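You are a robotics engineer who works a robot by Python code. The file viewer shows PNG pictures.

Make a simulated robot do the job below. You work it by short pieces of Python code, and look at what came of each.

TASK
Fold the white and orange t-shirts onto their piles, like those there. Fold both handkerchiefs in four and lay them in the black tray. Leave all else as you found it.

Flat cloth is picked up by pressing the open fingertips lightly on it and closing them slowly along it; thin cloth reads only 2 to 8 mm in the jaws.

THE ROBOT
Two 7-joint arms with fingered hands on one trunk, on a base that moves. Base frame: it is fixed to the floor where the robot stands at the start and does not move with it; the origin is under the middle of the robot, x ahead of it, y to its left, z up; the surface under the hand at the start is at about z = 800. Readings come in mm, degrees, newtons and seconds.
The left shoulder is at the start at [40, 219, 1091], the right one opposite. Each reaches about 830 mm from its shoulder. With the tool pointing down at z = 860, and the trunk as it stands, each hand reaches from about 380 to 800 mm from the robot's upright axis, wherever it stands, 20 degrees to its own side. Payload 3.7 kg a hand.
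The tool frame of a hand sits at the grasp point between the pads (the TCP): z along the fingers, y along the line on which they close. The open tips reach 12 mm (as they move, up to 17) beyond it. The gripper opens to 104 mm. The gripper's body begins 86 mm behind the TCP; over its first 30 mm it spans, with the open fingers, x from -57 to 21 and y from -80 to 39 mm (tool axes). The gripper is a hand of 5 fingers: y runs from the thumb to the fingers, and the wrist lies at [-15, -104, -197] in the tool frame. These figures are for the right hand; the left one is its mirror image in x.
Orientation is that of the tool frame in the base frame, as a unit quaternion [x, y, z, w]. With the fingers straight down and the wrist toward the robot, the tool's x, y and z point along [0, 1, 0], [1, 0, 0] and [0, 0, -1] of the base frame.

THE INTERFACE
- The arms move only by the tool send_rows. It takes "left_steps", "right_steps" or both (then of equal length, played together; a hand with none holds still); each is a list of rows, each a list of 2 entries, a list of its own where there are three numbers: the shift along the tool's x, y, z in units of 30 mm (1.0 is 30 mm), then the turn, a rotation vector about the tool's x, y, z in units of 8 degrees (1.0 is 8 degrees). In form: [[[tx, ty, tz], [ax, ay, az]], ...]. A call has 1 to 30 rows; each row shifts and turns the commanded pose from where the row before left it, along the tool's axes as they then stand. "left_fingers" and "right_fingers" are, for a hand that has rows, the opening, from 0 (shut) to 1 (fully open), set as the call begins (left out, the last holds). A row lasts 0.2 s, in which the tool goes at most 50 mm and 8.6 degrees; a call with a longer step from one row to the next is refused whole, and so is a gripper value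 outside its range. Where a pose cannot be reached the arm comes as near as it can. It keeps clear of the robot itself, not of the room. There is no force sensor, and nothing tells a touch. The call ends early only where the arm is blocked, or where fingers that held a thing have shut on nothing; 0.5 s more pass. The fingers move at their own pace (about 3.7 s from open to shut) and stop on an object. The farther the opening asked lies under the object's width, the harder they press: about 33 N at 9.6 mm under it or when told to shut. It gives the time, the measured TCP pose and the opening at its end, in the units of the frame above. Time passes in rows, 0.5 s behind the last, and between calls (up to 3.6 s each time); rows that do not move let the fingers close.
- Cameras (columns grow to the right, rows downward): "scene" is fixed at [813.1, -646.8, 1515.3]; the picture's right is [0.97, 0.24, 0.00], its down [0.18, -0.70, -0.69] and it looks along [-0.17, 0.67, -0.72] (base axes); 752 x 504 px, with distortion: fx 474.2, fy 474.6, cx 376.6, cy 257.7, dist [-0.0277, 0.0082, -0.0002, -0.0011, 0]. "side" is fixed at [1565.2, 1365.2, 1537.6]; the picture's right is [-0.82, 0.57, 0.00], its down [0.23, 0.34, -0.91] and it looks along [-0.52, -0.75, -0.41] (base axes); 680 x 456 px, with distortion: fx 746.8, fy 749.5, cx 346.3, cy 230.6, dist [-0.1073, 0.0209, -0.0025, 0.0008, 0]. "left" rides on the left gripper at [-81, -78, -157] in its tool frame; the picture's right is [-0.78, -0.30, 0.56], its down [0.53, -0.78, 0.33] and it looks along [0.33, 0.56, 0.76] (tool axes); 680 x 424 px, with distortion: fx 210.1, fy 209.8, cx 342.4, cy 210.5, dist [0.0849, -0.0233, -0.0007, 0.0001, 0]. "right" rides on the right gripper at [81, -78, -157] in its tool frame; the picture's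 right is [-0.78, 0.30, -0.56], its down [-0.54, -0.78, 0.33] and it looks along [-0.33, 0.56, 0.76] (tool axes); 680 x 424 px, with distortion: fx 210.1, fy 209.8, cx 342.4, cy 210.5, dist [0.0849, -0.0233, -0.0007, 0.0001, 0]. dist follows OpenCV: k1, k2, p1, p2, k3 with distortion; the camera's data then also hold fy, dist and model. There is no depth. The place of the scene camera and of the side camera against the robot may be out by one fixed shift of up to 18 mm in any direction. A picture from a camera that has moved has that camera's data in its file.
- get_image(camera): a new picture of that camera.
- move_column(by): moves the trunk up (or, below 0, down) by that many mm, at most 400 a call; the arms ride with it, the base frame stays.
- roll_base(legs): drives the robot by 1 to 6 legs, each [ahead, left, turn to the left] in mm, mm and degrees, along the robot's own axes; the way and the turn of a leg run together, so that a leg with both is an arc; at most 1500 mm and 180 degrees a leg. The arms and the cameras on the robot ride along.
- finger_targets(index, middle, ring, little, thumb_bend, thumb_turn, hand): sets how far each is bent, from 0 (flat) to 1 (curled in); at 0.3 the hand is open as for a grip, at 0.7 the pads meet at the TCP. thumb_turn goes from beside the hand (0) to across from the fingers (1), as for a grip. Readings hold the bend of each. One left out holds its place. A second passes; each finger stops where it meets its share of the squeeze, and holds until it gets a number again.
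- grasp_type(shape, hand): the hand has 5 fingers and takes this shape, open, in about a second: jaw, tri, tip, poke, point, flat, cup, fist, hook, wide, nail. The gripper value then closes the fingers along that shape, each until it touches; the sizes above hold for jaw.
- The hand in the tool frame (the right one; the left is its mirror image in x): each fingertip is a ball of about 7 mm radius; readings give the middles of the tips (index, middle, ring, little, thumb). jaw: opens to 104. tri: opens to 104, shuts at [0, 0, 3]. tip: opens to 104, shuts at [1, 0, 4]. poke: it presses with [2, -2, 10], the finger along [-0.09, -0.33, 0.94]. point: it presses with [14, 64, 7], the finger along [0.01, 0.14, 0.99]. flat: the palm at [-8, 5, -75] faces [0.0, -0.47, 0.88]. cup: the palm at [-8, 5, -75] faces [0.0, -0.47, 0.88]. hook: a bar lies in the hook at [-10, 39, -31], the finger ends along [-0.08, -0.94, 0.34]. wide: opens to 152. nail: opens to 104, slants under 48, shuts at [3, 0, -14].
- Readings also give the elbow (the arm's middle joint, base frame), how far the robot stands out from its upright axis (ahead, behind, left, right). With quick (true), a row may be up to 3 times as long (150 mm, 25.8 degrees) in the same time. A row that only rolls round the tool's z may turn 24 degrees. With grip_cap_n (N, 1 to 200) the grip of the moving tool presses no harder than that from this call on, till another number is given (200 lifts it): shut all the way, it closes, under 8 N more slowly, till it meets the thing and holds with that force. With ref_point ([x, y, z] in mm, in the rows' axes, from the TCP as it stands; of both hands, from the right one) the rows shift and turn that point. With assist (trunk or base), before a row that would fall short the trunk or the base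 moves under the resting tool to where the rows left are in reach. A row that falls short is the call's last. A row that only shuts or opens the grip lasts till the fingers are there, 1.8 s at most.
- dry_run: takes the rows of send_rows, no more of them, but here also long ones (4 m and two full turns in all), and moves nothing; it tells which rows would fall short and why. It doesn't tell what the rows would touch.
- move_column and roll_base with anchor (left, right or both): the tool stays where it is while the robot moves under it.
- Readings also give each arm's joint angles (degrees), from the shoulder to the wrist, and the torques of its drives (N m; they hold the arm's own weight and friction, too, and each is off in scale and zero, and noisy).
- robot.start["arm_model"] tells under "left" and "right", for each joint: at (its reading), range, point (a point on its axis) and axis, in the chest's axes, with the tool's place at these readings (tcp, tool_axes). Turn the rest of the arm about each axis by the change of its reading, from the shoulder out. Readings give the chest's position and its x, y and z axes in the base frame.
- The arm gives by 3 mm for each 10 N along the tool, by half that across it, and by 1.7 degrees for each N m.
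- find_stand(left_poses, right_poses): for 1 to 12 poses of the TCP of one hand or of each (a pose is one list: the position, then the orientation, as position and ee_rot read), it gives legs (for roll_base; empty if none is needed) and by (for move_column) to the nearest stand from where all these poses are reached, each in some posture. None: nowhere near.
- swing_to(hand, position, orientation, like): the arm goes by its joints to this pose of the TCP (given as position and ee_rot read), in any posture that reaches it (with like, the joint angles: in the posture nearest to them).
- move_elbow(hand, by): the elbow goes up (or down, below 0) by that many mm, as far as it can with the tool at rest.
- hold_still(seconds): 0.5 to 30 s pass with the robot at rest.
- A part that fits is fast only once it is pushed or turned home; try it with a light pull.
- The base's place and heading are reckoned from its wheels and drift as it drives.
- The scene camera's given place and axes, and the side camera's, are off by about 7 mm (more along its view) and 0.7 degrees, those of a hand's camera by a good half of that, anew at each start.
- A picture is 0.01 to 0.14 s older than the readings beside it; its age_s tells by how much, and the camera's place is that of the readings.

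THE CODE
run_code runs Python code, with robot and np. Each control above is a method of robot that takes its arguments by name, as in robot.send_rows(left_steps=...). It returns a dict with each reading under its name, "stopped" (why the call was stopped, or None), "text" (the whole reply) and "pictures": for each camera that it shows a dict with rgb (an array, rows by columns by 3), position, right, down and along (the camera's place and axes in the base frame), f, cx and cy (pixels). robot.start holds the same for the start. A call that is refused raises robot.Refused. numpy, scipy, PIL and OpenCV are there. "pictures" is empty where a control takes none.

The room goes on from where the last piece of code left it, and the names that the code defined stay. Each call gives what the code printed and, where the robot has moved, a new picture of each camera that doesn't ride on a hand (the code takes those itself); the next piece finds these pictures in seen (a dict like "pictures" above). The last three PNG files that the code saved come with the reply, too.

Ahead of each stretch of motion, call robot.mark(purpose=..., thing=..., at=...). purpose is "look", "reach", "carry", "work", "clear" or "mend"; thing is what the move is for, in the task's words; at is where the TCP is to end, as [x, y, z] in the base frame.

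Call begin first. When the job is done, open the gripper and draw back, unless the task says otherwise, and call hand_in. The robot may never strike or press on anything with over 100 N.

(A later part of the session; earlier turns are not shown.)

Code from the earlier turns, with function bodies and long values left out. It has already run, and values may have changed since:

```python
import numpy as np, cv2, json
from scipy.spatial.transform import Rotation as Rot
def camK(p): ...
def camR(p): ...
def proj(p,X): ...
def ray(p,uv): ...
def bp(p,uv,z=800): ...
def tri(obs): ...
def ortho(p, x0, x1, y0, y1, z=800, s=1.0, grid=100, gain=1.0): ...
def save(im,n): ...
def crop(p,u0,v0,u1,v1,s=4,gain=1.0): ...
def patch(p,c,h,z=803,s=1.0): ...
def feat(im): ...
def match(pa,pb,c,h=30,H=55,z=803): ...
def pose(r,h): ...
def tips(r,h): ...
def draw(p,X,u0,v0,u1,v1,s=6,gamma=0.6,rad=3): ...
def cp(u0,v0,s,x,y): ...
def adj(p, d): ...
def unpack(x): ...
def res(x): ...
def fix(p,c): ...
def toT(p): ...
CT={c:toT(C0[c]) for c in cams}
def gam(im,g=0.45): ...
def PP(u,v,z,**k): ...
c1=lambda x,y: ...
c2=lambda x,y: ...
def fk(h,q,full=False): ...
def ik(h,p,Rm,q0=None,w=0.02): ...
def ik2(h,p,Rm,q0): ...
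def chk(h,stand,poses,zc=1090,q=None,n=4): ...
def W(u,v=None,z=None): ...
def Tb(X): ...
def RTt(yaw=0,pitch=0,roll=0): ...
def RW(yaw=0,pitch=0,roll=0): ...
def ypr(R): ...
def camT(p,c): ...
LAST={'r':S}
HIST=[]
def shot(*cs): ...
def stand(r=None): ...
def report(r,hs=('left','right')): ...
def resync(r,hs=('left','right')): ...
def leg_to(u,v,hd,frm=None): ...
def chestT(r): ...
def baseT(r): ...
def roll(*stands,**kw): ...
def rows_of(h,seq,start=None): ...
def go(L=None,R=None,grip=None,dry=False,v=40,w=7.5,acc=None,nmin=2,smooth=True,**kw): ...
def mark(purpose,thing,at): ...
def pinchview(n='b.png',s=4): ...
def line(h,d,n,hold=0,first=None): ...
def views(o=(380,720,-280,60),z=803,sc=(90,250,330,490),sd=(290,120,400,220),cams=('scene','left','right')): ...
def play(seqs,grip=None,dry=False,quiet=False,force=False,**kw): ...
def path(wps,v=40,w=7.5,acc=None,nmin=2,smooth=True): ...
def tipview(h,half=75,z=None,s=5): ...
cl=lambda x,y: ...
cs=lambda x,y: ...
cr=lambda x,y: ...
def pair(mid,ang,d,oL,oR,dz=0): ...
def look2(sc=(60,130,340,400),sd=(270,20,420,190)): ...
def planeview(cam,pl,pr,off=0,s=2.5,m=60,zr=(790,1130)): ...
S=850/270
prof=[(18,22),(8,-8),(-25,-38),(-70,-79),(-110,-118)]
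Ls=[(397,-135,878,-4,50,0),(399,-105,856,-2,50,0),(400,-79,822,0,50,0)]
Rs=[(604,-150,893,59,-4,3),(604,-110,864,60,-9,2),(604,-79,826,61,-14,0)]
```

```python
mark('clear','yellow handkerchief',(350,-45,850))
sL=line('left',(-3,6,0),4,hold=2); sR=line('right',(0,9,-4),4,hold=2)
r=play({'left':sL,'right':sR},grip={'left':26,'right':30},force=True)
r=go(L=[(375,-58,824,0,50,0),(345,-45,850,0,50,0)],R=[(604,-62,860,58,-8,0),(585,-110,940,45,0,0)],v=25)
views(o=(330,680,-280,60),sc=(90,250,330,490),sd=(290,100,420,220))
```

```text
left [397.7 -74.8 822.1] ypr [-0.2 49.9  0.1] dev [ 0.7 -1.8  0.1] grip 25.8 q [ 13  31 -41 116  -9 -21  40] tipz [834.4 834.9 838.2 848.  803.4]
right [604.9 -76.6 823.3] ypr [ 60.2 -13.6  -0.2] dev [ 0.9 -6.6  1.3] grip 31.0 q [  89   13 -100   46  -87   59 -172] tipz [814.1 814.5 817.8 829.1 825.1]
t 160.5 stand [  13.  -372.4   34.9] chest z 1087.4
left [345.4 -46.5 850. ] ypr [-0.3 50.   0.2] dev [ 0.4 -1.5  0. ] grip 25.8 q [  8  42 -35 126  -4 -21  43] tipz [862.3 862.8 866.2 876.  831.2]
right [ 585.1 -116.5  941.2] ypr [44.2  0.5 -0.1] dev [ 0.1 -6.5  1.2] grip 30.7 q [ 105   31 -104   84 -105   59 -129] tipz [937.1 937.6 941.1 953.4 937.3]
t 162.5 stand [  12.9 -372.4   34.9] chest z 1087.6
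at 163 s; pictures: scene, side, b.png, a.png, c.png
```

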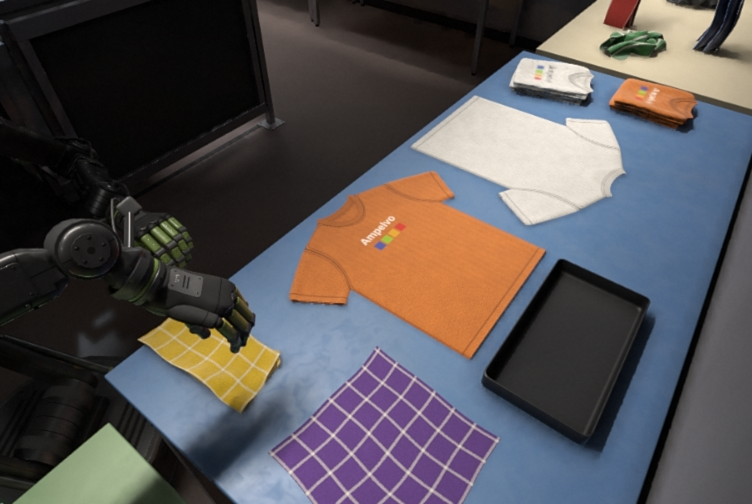

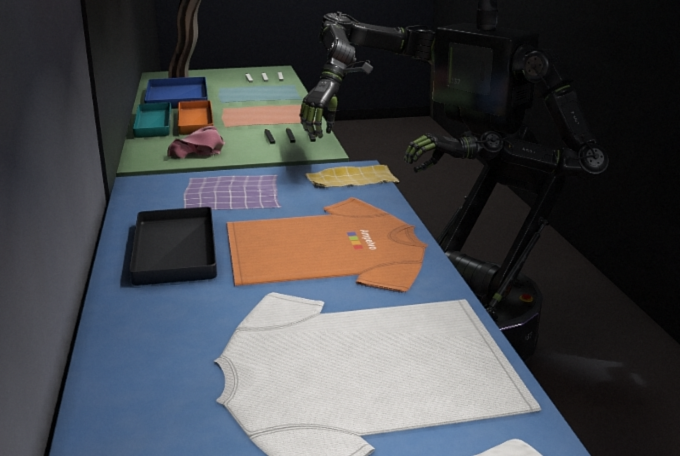

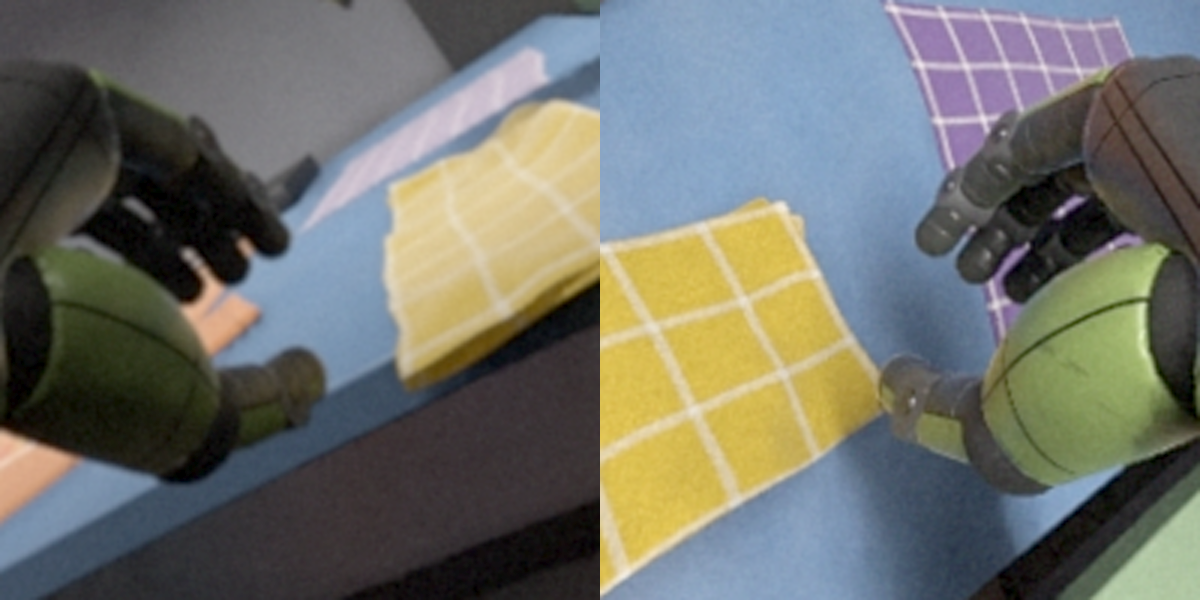

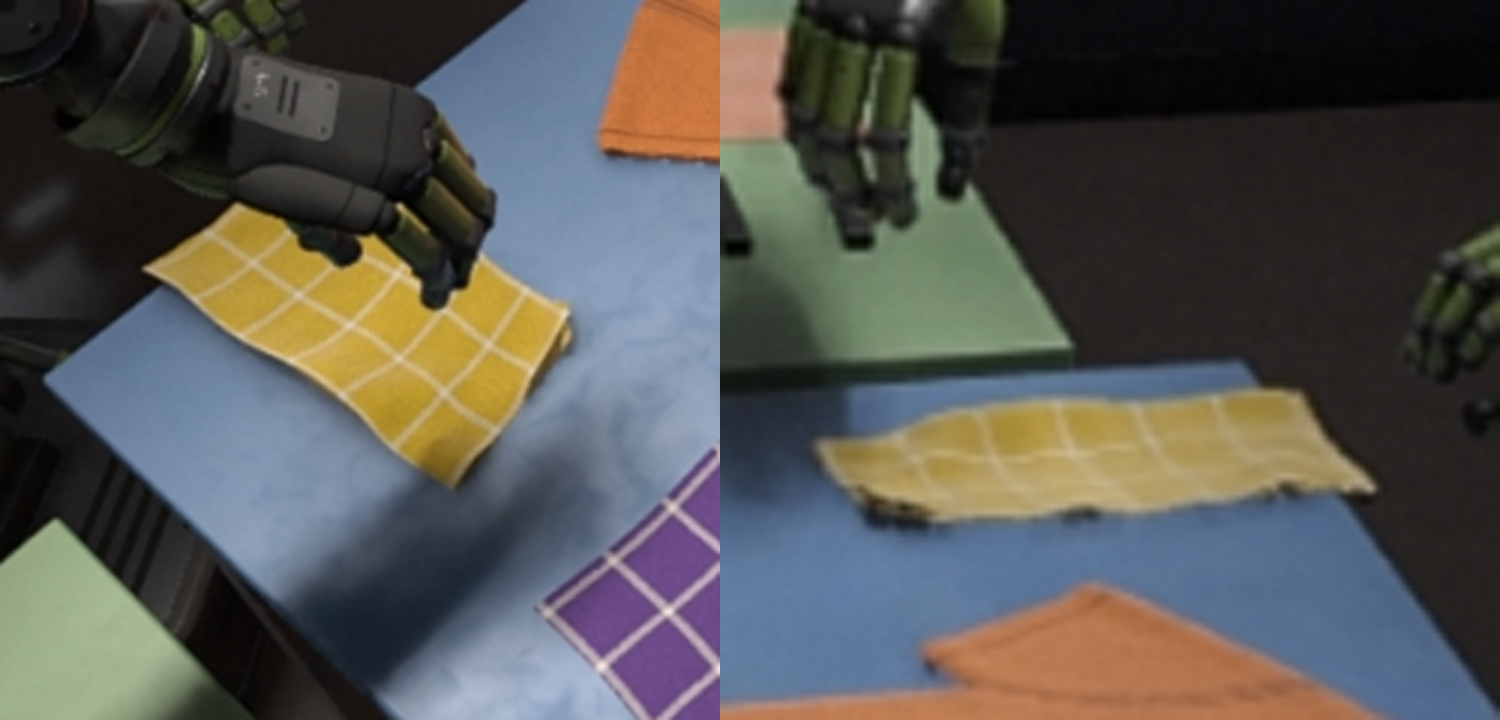

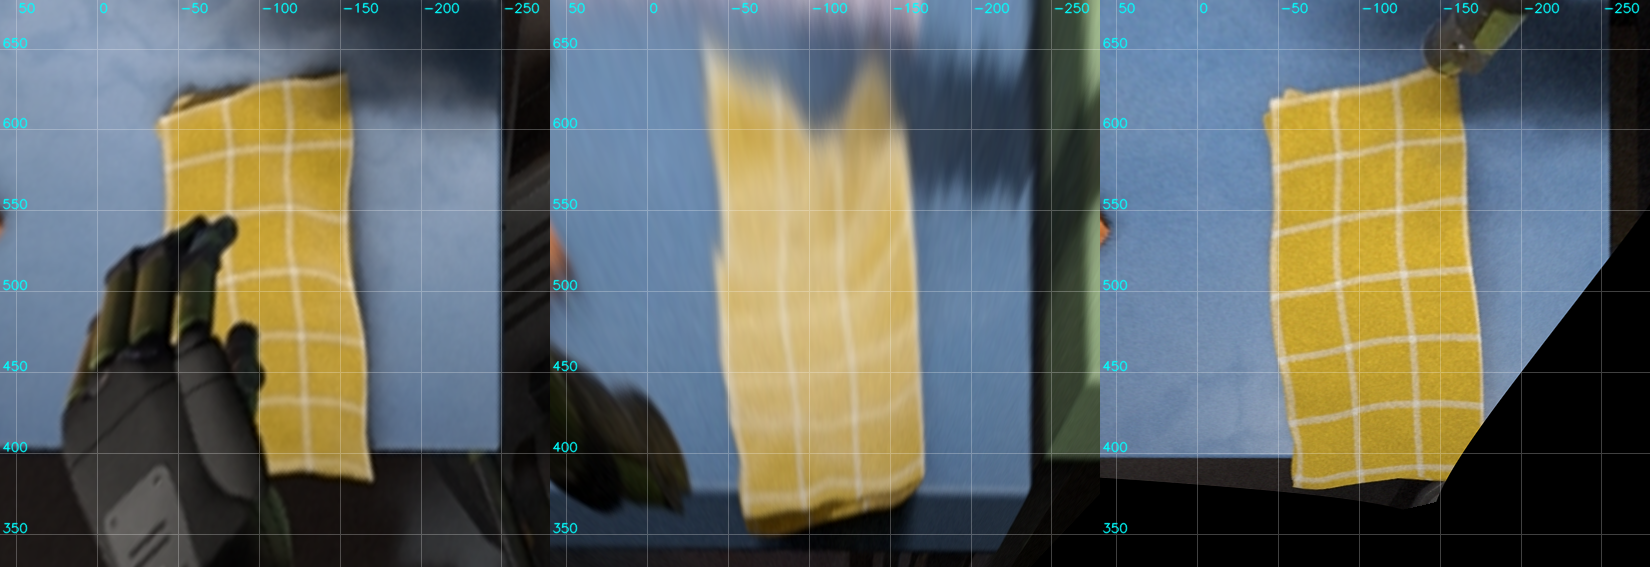

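```python
mark('reach','yellow handkerchief',(330,-75,800))
r=roll((-225,-118,2))
qL=r['left_joint angles']; st=stand(r)
q=chk('left',st,[(330,-75,803,-8,55,-11),(405,-75,803,-8,55,-11),(420,-75,1050,-13,10,-14)],q=qL)
q=chk('right',st,[(330,-155,803,12,55,11),(405,-155,803,12,55,11),(420,-155,1050,17,10,14)],q=[30,26,-55,85,-10,-25,50])
shot('scene','side','left','right')
save(np.hstack([ortho(CT[c],330,1050,-300,400,z=802,s=0.8,grid=100) for c in ('scene','left','right')]),'c.png')
```

```text
left [228.5 -24.6 850. ] ypr [-33.9  50.    0. ] dev [0. 0. 0.] grip 25.8 q [  8  42 -35 126  -4 -21  43] tipz [862.3 862.8 866.1 875.9 831.2]
right [ 388.4 -215.8  941.7] ypr [10.4  0.4 -0.2] dev [0. 0. 0.] grip 30.7 q [ 105   31 -104   84 -105   59 -129] tipz [937.5 938.1 941.7 953.9 937.8]
t 165.2 stand [-229.8 -109.5    1. ] chest z 1087.7
l (330, -75, 803, -8, 55, -11) err 0(0) mm 0 deg [  9   8 -29  99 -40 -16  56] el [103 254 781] wr [355 110 827]
l (405, -75, 803, -8, 55, -11) err 0(0) mm 0 deg [ 21   6 -30  83 -46 -12  67] el [170 244 803] wr [430 109 827]
l (420, -75, 1050, -13, 10, -14) err 0(0) mm 0 deg [ 79  11 -42  70  48 -80  30] el [ 349  269 1048] wr [ 534  116 1217]
r (330, -155, 803, 12, 55, 11) err 0(0) mm 0 deg [ 16  25 -42 101 -53 -23  87] el [ 135 -340  814] wr [ 357 -148  827]
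r (405, -155, 803, 12, 55, 11) err 0(0) mm 0 deg [ 39  28 -63  84 -60 -29 114] el [ 226 -353  873] wr [ 432 -149  827]
r (420, -155, 1050, 17, 10, 14) err 0(0) mm 0 deg [ 91  25 -66  72  70 -66  34] el [ 334 -334 1103] wr [ 536 -154 1217]
at 165 s; pictures: scene, side, c.png
```

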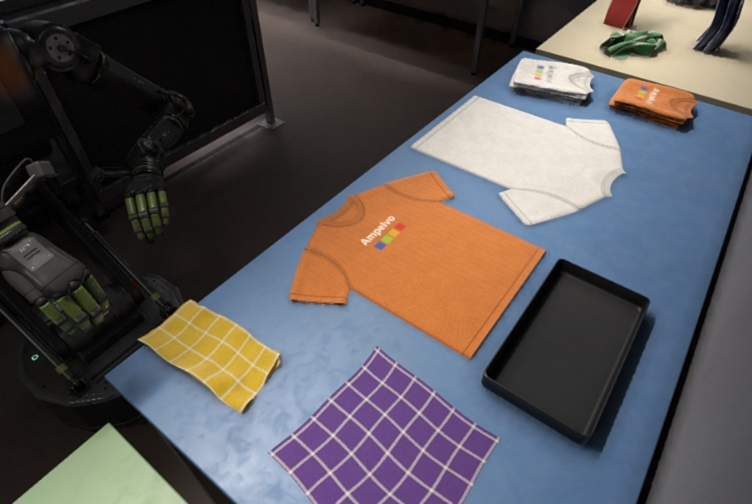

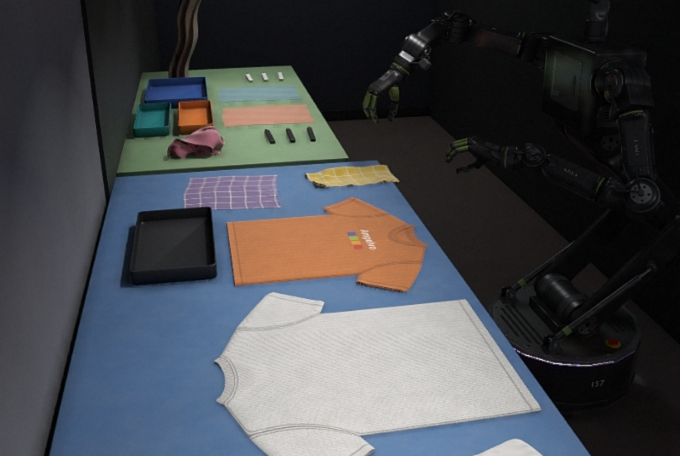

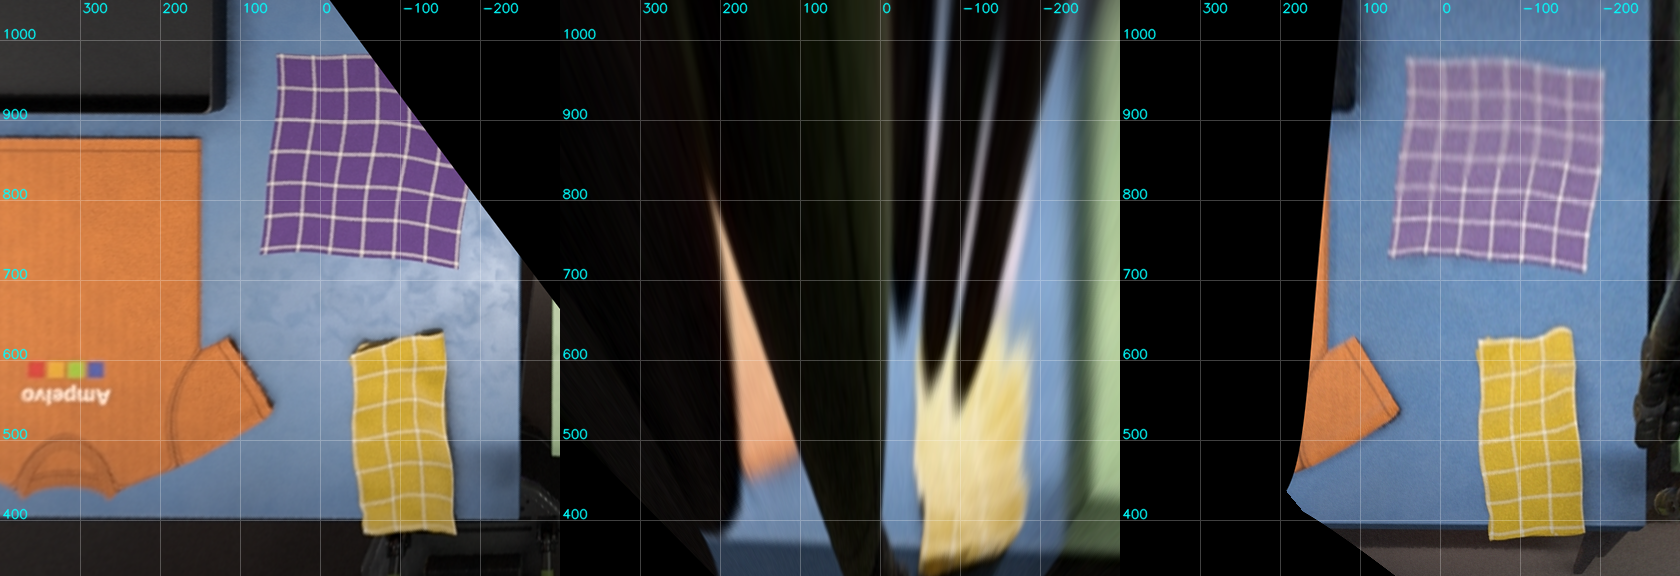

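```python
def simswing(h,q1,r=None,n=10):
    r=r or LAST['r']; q0=np.array(r[h+'_joint angles']); st=stand(r); zc=r['chest position'][2]
    Rb=Rot.from_euler('z',st[2],degrees=True)
    for t in np.linspace(0,1,n+1):
        p,R,pp=fk(h,q0+(np.array(q1)-q0)*t,True)
        f=lambda x:np.round(Rb.apply(x)+[st[0],st[1],zc]).astype(int)
        print('%.1f'%t,f(p),'z',np.round(Rb.apply(R[:,2]),2),'wr',f(pp[5]),'el',f(pp[3]))
st=stand(LAST['r'])
q1=chk('right',st,[(310,-185,850,12,52,11)],q=[30,30,-50,100,-20,-25,55])
simswing('right',q1)
```

```text
r (310, -185, 850, 12, 52, 11) err 0(0) mm 0 deg [ 29  41 -56 114 -37 -38  89] el [ 167 -416  878] wr [ 338 -177  885]
0.0 [ 385 -217  944] z [ 0.01 -0.   -1.  ] wr [ 282 -250 1141] el [  88 -469 1158]
0.1 [ 353 -139  920] z [-0.13  0.47 -0.88] wr [ 274 -245 1101] el [  92 -474 1122]
0.2 [326 -80 923] z [-0.18  0.82 -0.54] wr [ 262 -241 1065] el [  91 -479 1087]
0.3 [311 -45 941] z [-0.08  0.99 -0.1 ] wr [ 248 -240 1032] el [  86 -484 1052]
0.4 [309 -35 960] z [0.17 0.95 0.26] wr [ 232 -241 1002] el [  77 -489 1018]
0.5 [317 -45 968] z [0.49 0.76 0.43] wr [ 214 -244  976] el [  63 -495  987]
0.6 [327 -68 961] z [0.78 0.5  0.37] wr [ 195 -248  952] el [  45 -500  958]
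0.7 [333 -96 941] z [0.95 0.3  0.12] wr [ 176 -254  931] el [  24 -506  932]
0.8 [ 332 -125  912] z [ 0.96  0.2  -0.2 ] wr [ 155 -262  913] el [   0 -511  909]
0.9 [ 323 -154  880] z [ 0.85  0.23 -0.47] wr [ 133 -271  897] el [ -27 -517  890]
1.0 [ 310 -185  848] z [ 0.72  0.35 -0.6 ] wr [ 111 -281  883] el [ -55 -523  875]
at 165 s; pictures: none, as the robot has not moved
```

```python
mark('reach','yellow handkerchief',(345,-157,803))
ps=PP(310,-185,850,yaw=12,pitch=52,roll=11)
r=robot.swing_to(hand='right',position=[float(x) for x in ps[:3]],orientation=[float(x) for x in ps[3:]],like=[float(x) for x in q1]); LAST['r']=r; resync(r,['right']); report(r)
r=go(L=[(335,-72,806,-8,55,-11)],R=[(335,-160,806,12,55,11)],grip=56,v=30)
shot('scene','side','left','right')
save(gam(np.hstack([crop(CT['left'],250,130,530,370,s=3),crop(CT['right'],150,130,430,370,s=3)]),0.7),'b.png')
A=crop(CT['scene'],60,230,300,430,s=3.6); B=crop(CT['side'],330,120,450,200,s=9); save(gam(np.hstack([A,B]),0.7),'a.png')
```

```text
left [228.7 -25.1 850.1] ypr [-34.   50.    0.2] dev [ 0.2 -0.6  0.1] grip 25.8 q [  8  42 -35 126  -4 -21  43] tipz [862.4 862.9 866.3 876.1 831.3]
right [ 309.6 -185.7  850. ] ypr [11.7 51.9 11.2] dev [0. 0. 0.] grip 30.7 q [ 34  44 -63 116 -39 -42  95] tipz [865.  863.7 864.1 871.8 829.7]
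t 170.1 stand [-229.9 -109.5    1. ] chest z 1087.2
left [334.9 -73.4 806.1] ypr [ -8.2  55.1 -10.6] dev [-0.1 -1.4  0.1] grip 53.1 q [  7   4 -25 100 -27 -14  39] tipz [832.7 830.5 832.2 839.3 776. ]
right [ 335.1 -159.9  806.5] ypr [12.1 55.4 10.6] dev [0.1 0.1 0.5] grip 55.1 q [ 30  35 -61 102 -56 -36 104] tipz [832.6 831.6 833.  839.9 774.8]
t 172.0 stand [-229.9 -109.5    1. ] chest z 1087.1
at 172 s; pictures: scene, side, b.png, a.png
```

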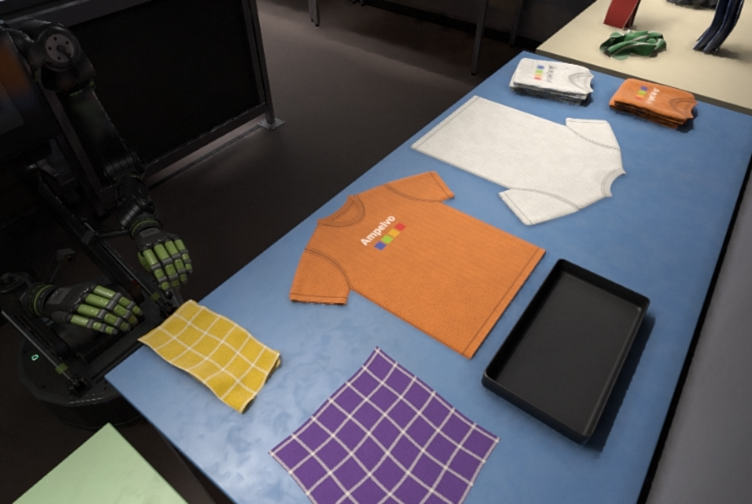

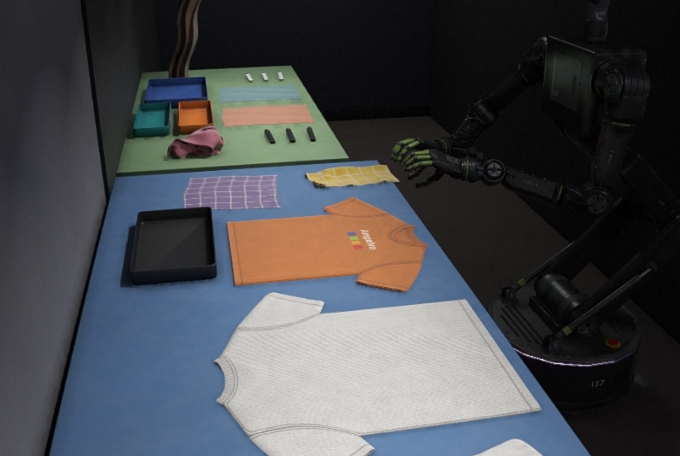

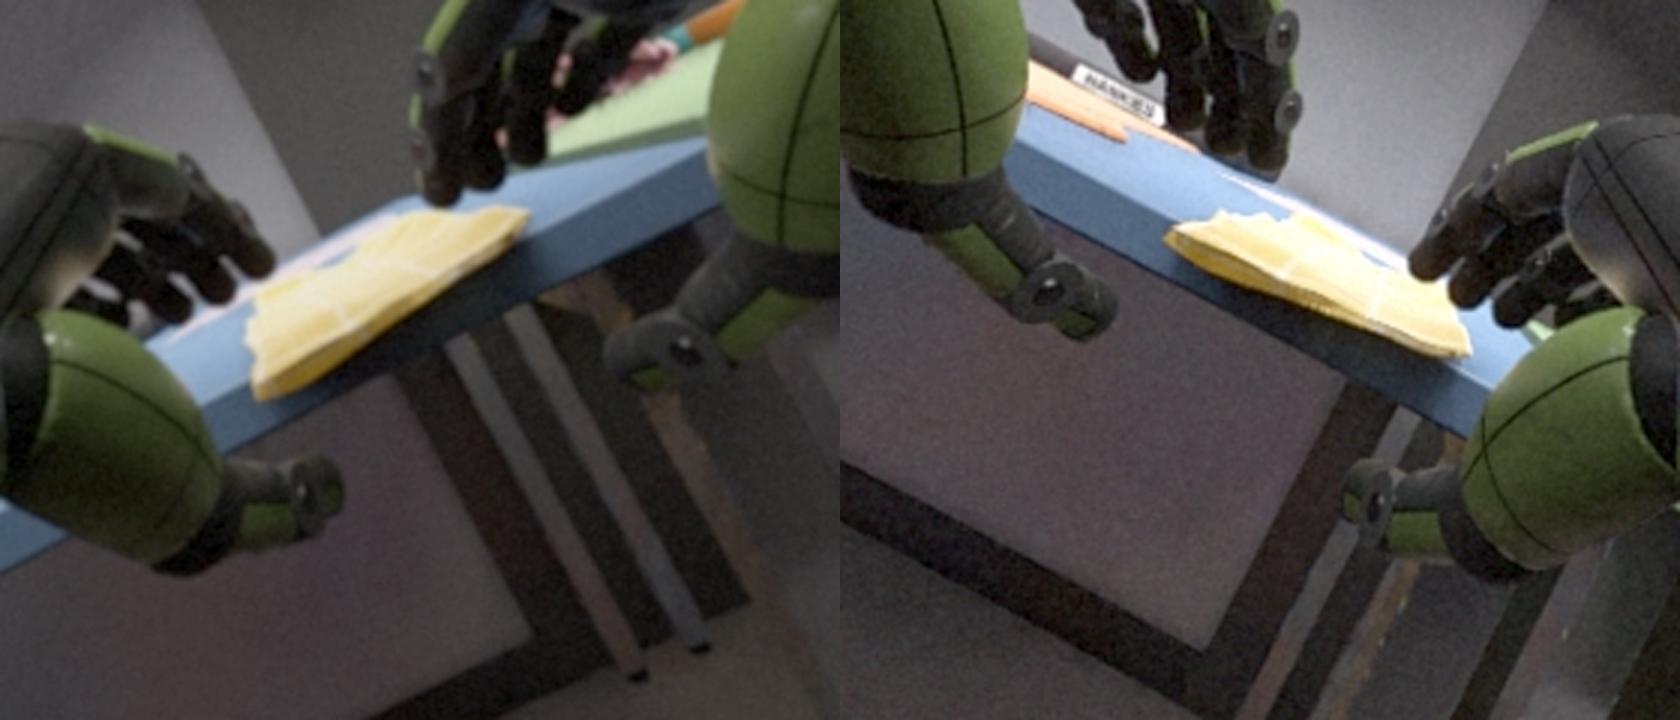

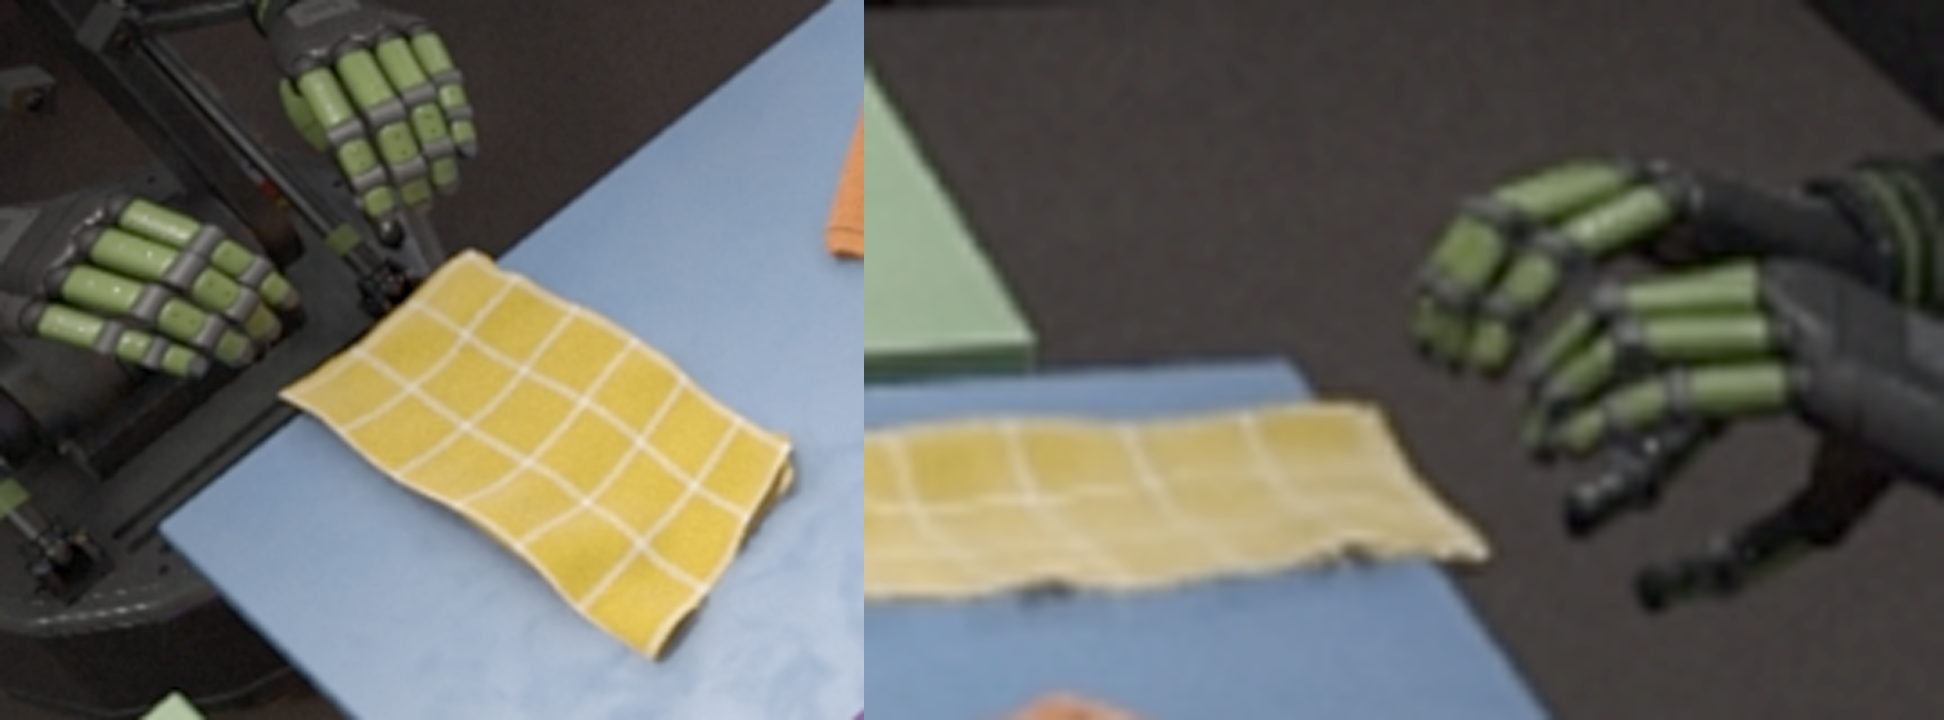

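```python
Lc=lambda x,y:cp(250,130,3,x,y); Rc=lambda x,y:cp(150,130,3,x-840,y)
print('open top',tri([(CT['left'],Lc(252,385)),(CT['right'],Rc(1165,237))]),tri([(CT['left'],Lc(252,385)),(CT['right'],Rc(1165,237)),(CT['scene'],cp(60,230,3.6,470,250))]))
print('open bot',tri([(CT['left'],Lc(260,402)),(CT['right'],Rc(1178,252))]))
print('tube',tri([(CT['left'],Lc(530,213)),(CT['right'],Rc(1472,352))]),tri([(CT['left'],Lc(530,213)),(CT['right'],Rc(1472,352)),(CT['scene'],cp(60,230,3.6,278,395))]))
def onU(cam,uv,u):
    d=ray(cam,uv)[0]; c=cam['position']; return (c+d*(u-c[0])/d[0]).round(1)
for u in (392,398):
    print(u,'top',onU(CT['left'],Lc(205,408),u),onU(CT['left'],Lc(700,140),u),onU(CT['right'],Rc(1015,140),u),onU(CT['right'],Rc(1495,383),u))
    print(u,'low',onU(CT['left'],Lc(225,452),u),onU(CT['left'],Lc(720,208),u),onU(CT['right'],Rc(1035,208),u),onU(CT['right'],Rc(1470,438),u))
old=[c for n,_,c in HIST if n=='right'][-2]
save(ortho(old,350,470,-230,-10,z=802,s=5,grid=10),'a.png')
save(np.hstack([ortho(CT['scene'],350,470,-230,-10,z=802,s=5,grid=10)]),'c.png')
print(CT['left']['position'],CT['right']['position'],old['position'])
```

```text
open top (array([397.93, -53.31, 790.97]), [1.334004900976967, 1.3340049009768309]) (array([380.77, -56.19, 795.27]), [2.2056839276480367, 3.5639897663728295, 4.165411426622113])
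open bot (array([434.91, -46.79, 777.82]), [4.044120024122712, 4.044120024122651])
tube (array([ 395.53, -180.33,  804.56]), [5.7834462925283425, 5.78344629252832]) (array([ 385.16, -175.68,  806.14]), [5.549852824748341, 6.939422205465944, 4.416648219624281])
392 top [392.  -34.  791.5] [ 392.  -243.   794.4] [392.   11.2 799.4] [ 392.  -194.2  804.5]
392 low [392.  -32.8 772.9] [ 392.  -237.9  768.9] [392.   -7.4 780. ] [ 392.  -195.7  781.5]
398 top [398.  -32.4 790.4] [ 398.  -246.6  793.3] [398.   15.1 798.4] [ 398.  -195.3  803.6]
398 low [398.  -31.2 771.3] [ 398.  -241.4  767.2] [398.   -4.  778.5] [ 398.  -196.9  780. ]
[149.44 -98.2  839.09] [ 148.5  -148.83  840.82] [ 299.82 -149.77 1096.56]
at 172 s; pictures: a.png, c.png
```

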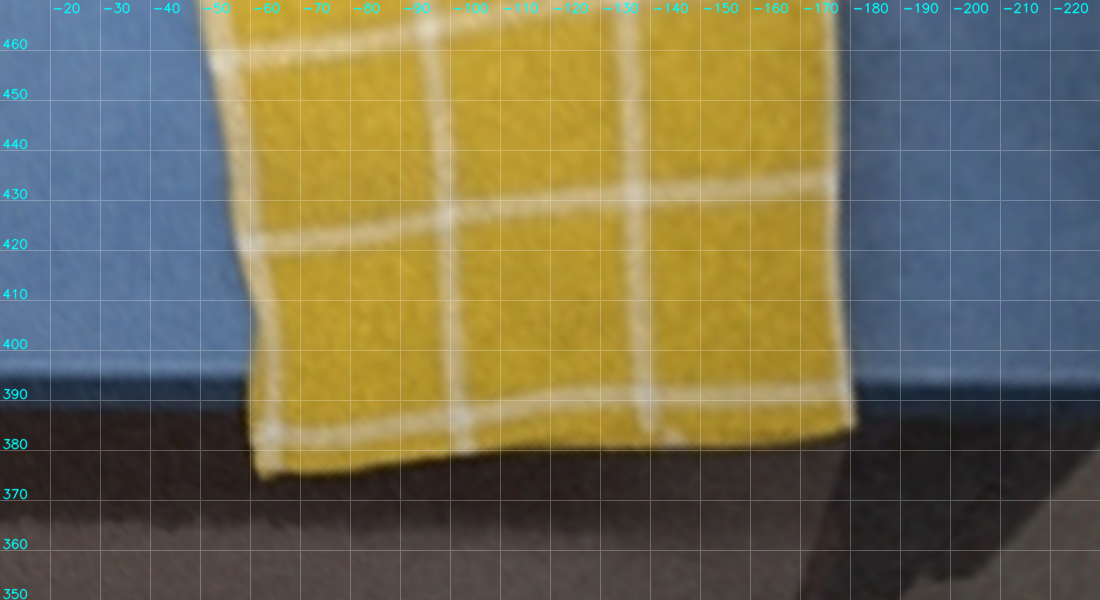

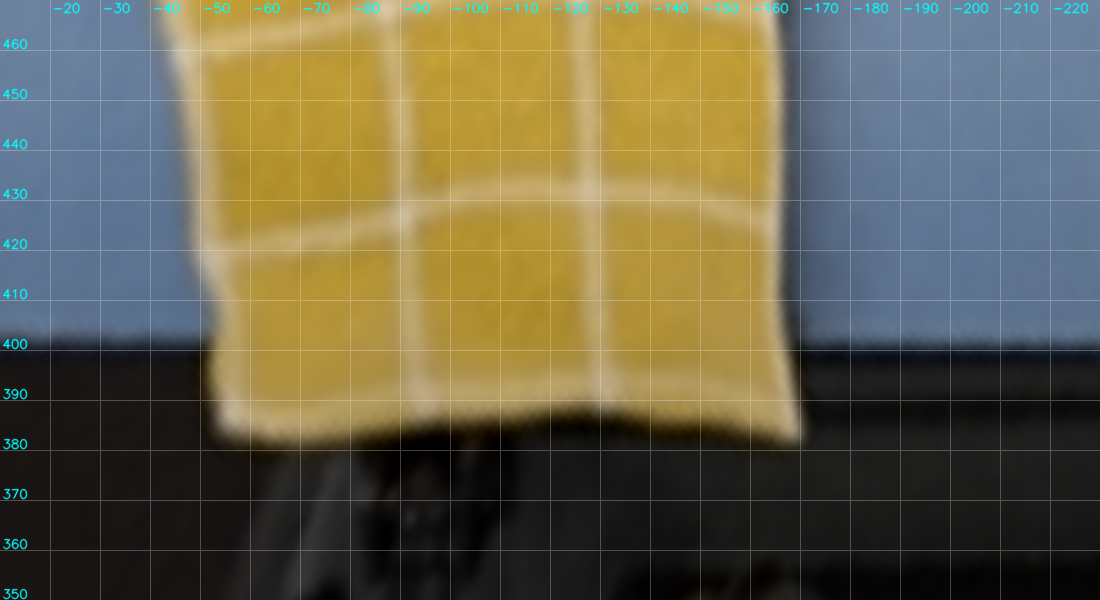

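```python
r=LAST['r']; off={h:Tb(tips(r,h))-Tb(pose(r,h)[0]) for h in ('left','right')}
print(off)
fl=off['left'][:2].mean(0); fr=off['right'][:2].mean(0)
def TL(u,v,z): return tuple(np.array([u,v,z])-fl)
def TR(u,v,z): return tuple(np.array([u,v,z])-fr)
mark('work','yellow handkerchief',TL(406,-80,804))
r=go(L=[TL(415,-80,826),TL(426,-80,816),TL(427,-80,804.5)],R=[TR(415,-156,834),TR(426,-156,823),TR(427,-156,810)],v=22)
shot('scene','side','left','right')
save(gam(np.hstack([crop(CT['left'],250,130,530,370,s=3),crop(CT['right'],150,130,430,370,s=3)]),0.7),'b.png')
```

```text
{'left': array([[ 20.62,  -8.9 ,  26.58],
       [ 25.62,   6.47,  24.41],
       [ 27.17,  22.38,  26.13],
       [ 24.94,  41.19,  33.21],
       [-17.94,   1.7 , -30.12]]), 'right': array([[ 20.92,  10.97,  26.09],
       [ 27.05,  -4.66,  25.07],
       [ 29.8 , -21.64,  26.53],
       [ 27.13, -40.02,  33.43],
       [-18.22,  -3.81, -31.75]])}
left [403.5 -80.  779. ] ypr [ -8.1  55.  -10.8] dev [-0.4 -1.2 -0. ] grip 53.1 q [ 17  -2 -20  80 -28  -4  38] tipz [805.6 803.4 805.1 812.1 748.9]
right [ 402.9 -158.6  784.8] ypr [12.  55.1 10.9] dev [-0.1  0.5  0.4] grip 55.4 q [ 34  27 -58  84 -65 -26 114] tipz [810.8 810.8 811.1 818.  753.2]
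t 174.1 stand [-229.9 -109.5    1. ] chest z 1088.0
at 174 s; pictures: scene, side, b.png
```

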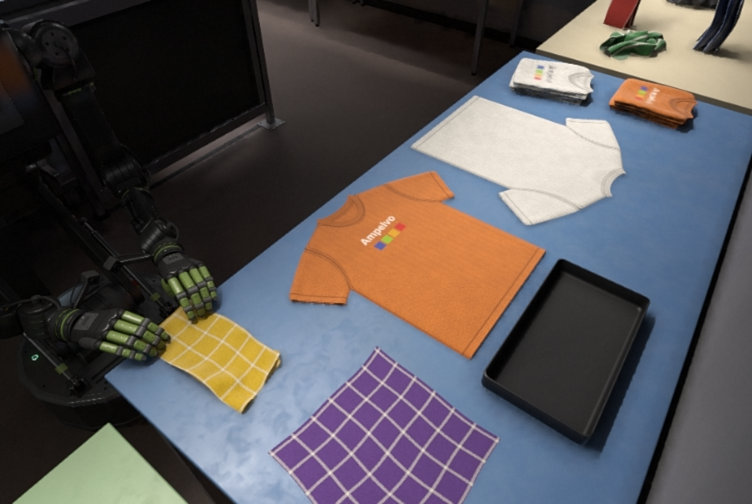

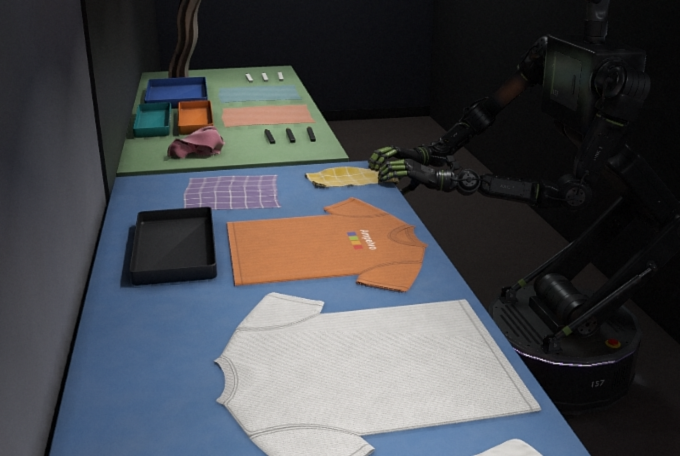

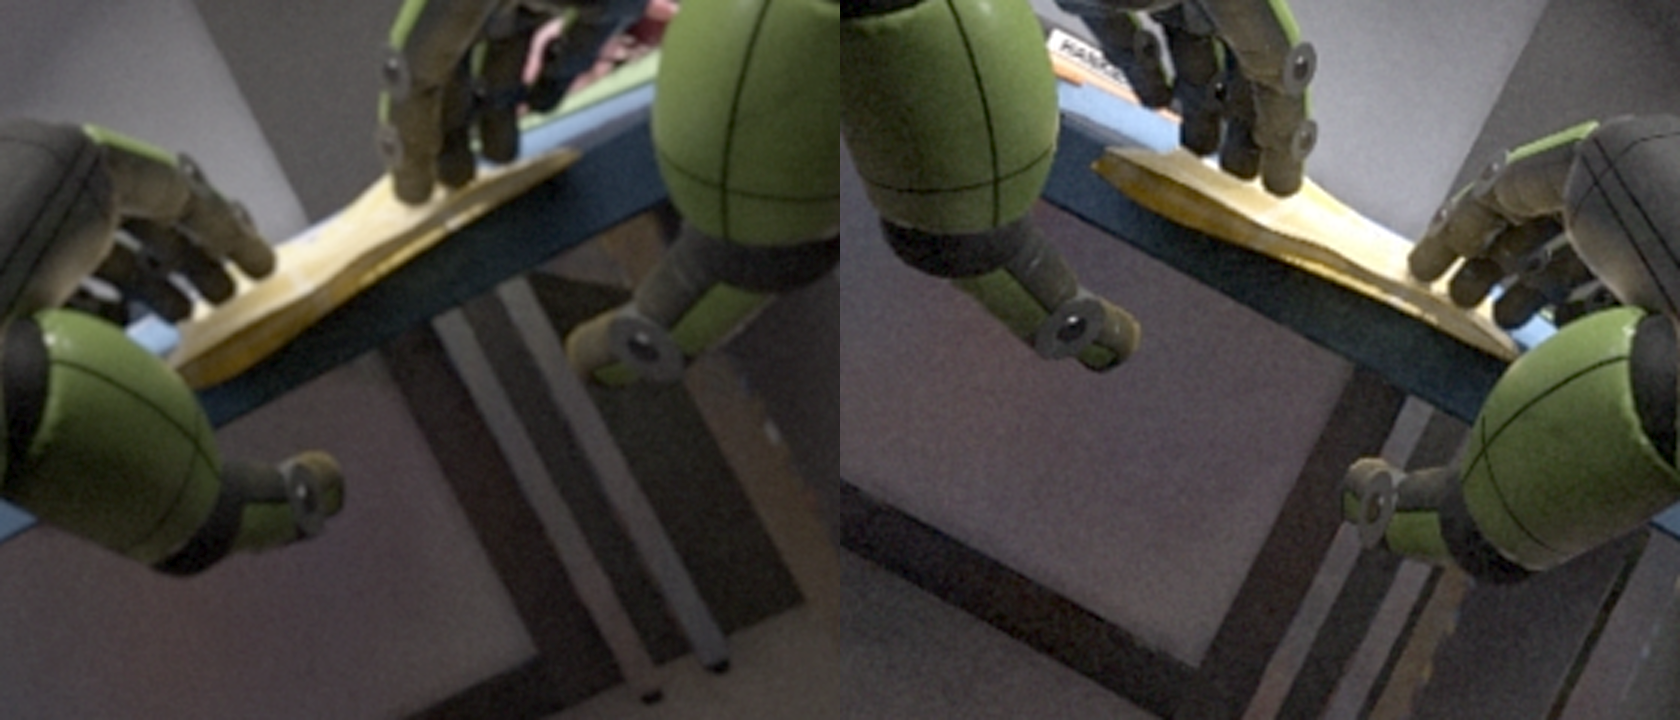

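```python
sL=line('left',(0,0,-4),1,hold=1); sR=line('right',(0,0,-2),1,hold=1)
sL+= [(W(Tb(sL[-1][0])+[-17*(i+1)/4,0,0]),sL[-1][1]) for i in range(4)]
sR+= [(W(Tb(sR[-1][0])+[-20*(i+1)/4,0,0]),sR[-1][1]) for i in range(4)]
r=play({'left':sL,'right':sR})
shot('scene','side','left','right')
save(gam(np.hstack([crop(CT['left'],250,130,530,370,s=3),crop(CT['right'],150,130,430,370,s=3)]),0.7),'b.png')
save(ortho(CT['scene'],330,670,-230,10,z=802,s=3,grid=50),'c.png')
```

```text
left [386.7 -79.9 775.9] ypr [ -8.4  55.2 -10.6] dev [-0.2 -1.1  0.9] grip 56.8 q [ 14  -1 -20  83 -28  -5  38] tipz [802.5 802.  802.3 809.2 744.8]
right [ 383.7 -158.4  783.9] ypr [12.2 55.2 10.8] dev [0.7 0.8 1.5] grip 56.3 q [ 32  29 -59  88 -64 -29 113] tipz [809.9 810.  810.6 817.2 752.2]
t 175.8 stand [-229.9 -109.5    1. ] chest z 1087.3
at 176 s; pictures: scene, side, b.png, c.png
```

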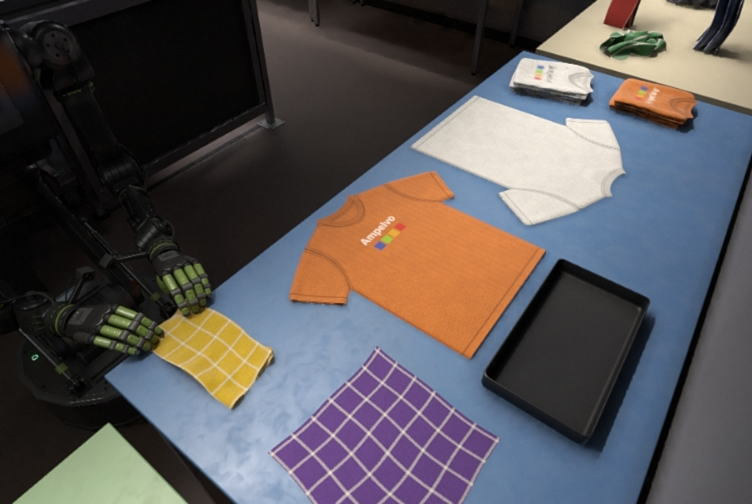

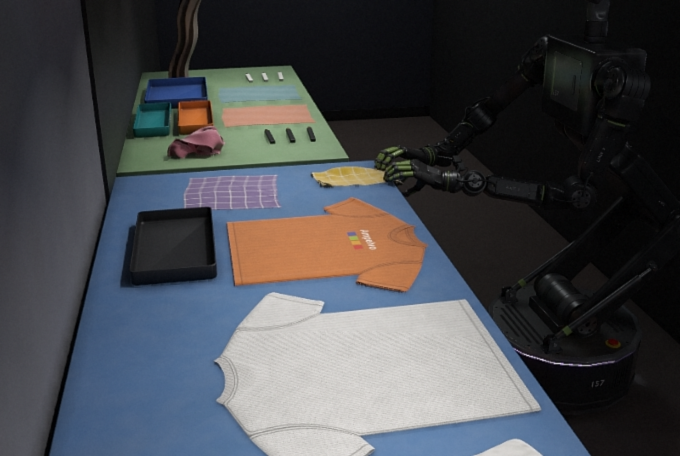

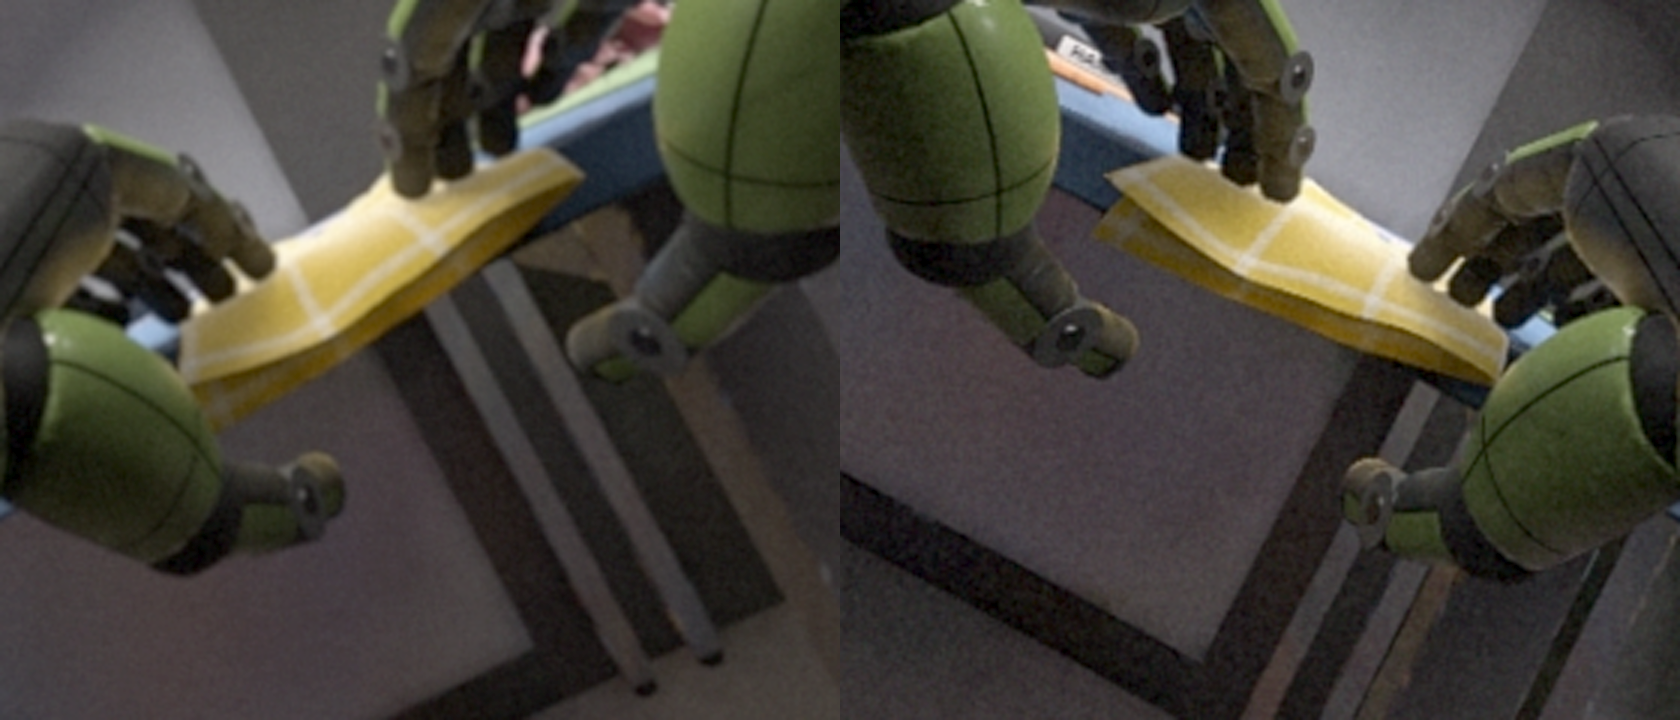

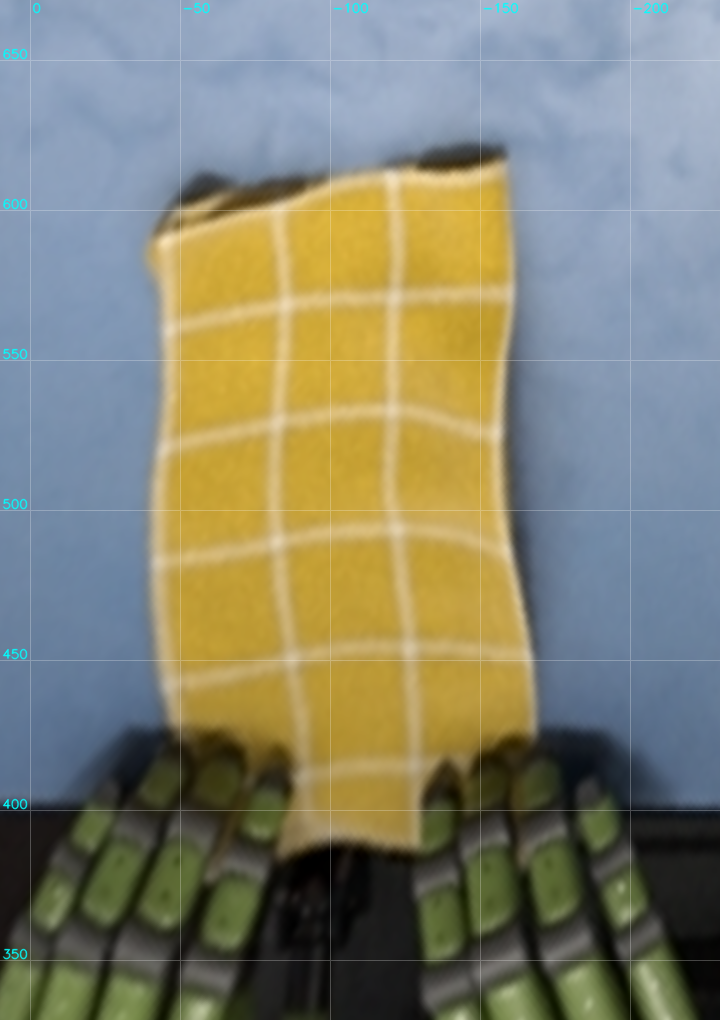

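```python
mark('reach','yellow handkerchief',(386,-77,806))
r=go(L=[(392,-78,783),(403,-76,786)],R=[(390,-158,791),(403,-158,794)],v=12)
sL=line('left',(-17,0,20),10,hold=2); sR=line('right',(-17,0,20),10,hold=2)
r=play({'left':sL,'right':sR},grip=0)
def held(r=None):
    r=r or LAST['r']
    for h in ('left','right'):
        p,R=pose(r,h); print(h,R.inv().apply(tips(r,h)-p).round(1)[[0,1,4]].tolist())
held()
shot('scene','side','left','right')
save(gam(np.hstack([crop(CT['left'],250,130,530,370,s=3),crop(CT['right'],150,130,430,370,s=3)]),0.7),'b.png')
```

```text
left [402.7 -76.6 786.1] ypr [ -8.1  55.  -10.8] dev [-0.3 -0.6  0.1] grip 56.5 q [ 17   0 -21  82 -26  -6  38] tipz [812.7 811.6 811.6 819.2 755. ]
right [ 403.7 -156.8  794.5] ypr [12.  55.1 10.9] dev [0.7 1.2 0.5] grip 55.7 q [ 35  27 -58  85 -61 -27 111] tipz [820.5 820.2 821.1 827.7 762.9]
t 177.6 stand [-229.9 -109.5    1. ] chest z 1087.2
left [386.3 -77.3 807. ] ypr [ -8.1  55.1 -10.9] dev [ 0.3 -1.3  1. ] grip 0.0 q [ 16   2 -24  89 -25 -12  38] tipz [810.7 805.9 804.2 811.1 800.8]
right [ 386.2 -157.1  814.7] ypr [12.1 55.1 10.9] dev [0.2 0.9 0.7] grip 0.0 q [ 35  30 -60  92 -53 -30 104] tipz [816.5 816.4 811.  818.8 805.1]
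t 180.5 stand [-229.9 -109.5    1. ] chest z 1087.2
left [[-6.7, 7.0, 4.9], [11.1, 2.6, 3.6], [-0.6, -5.2, 3.6]]
right [[9.4, 4.6, 5.3], [-11.4, 6.8, 4.7], [0.4, -8.1, 5.3]]
at 181 s; pictures: scene, side, b.png
```

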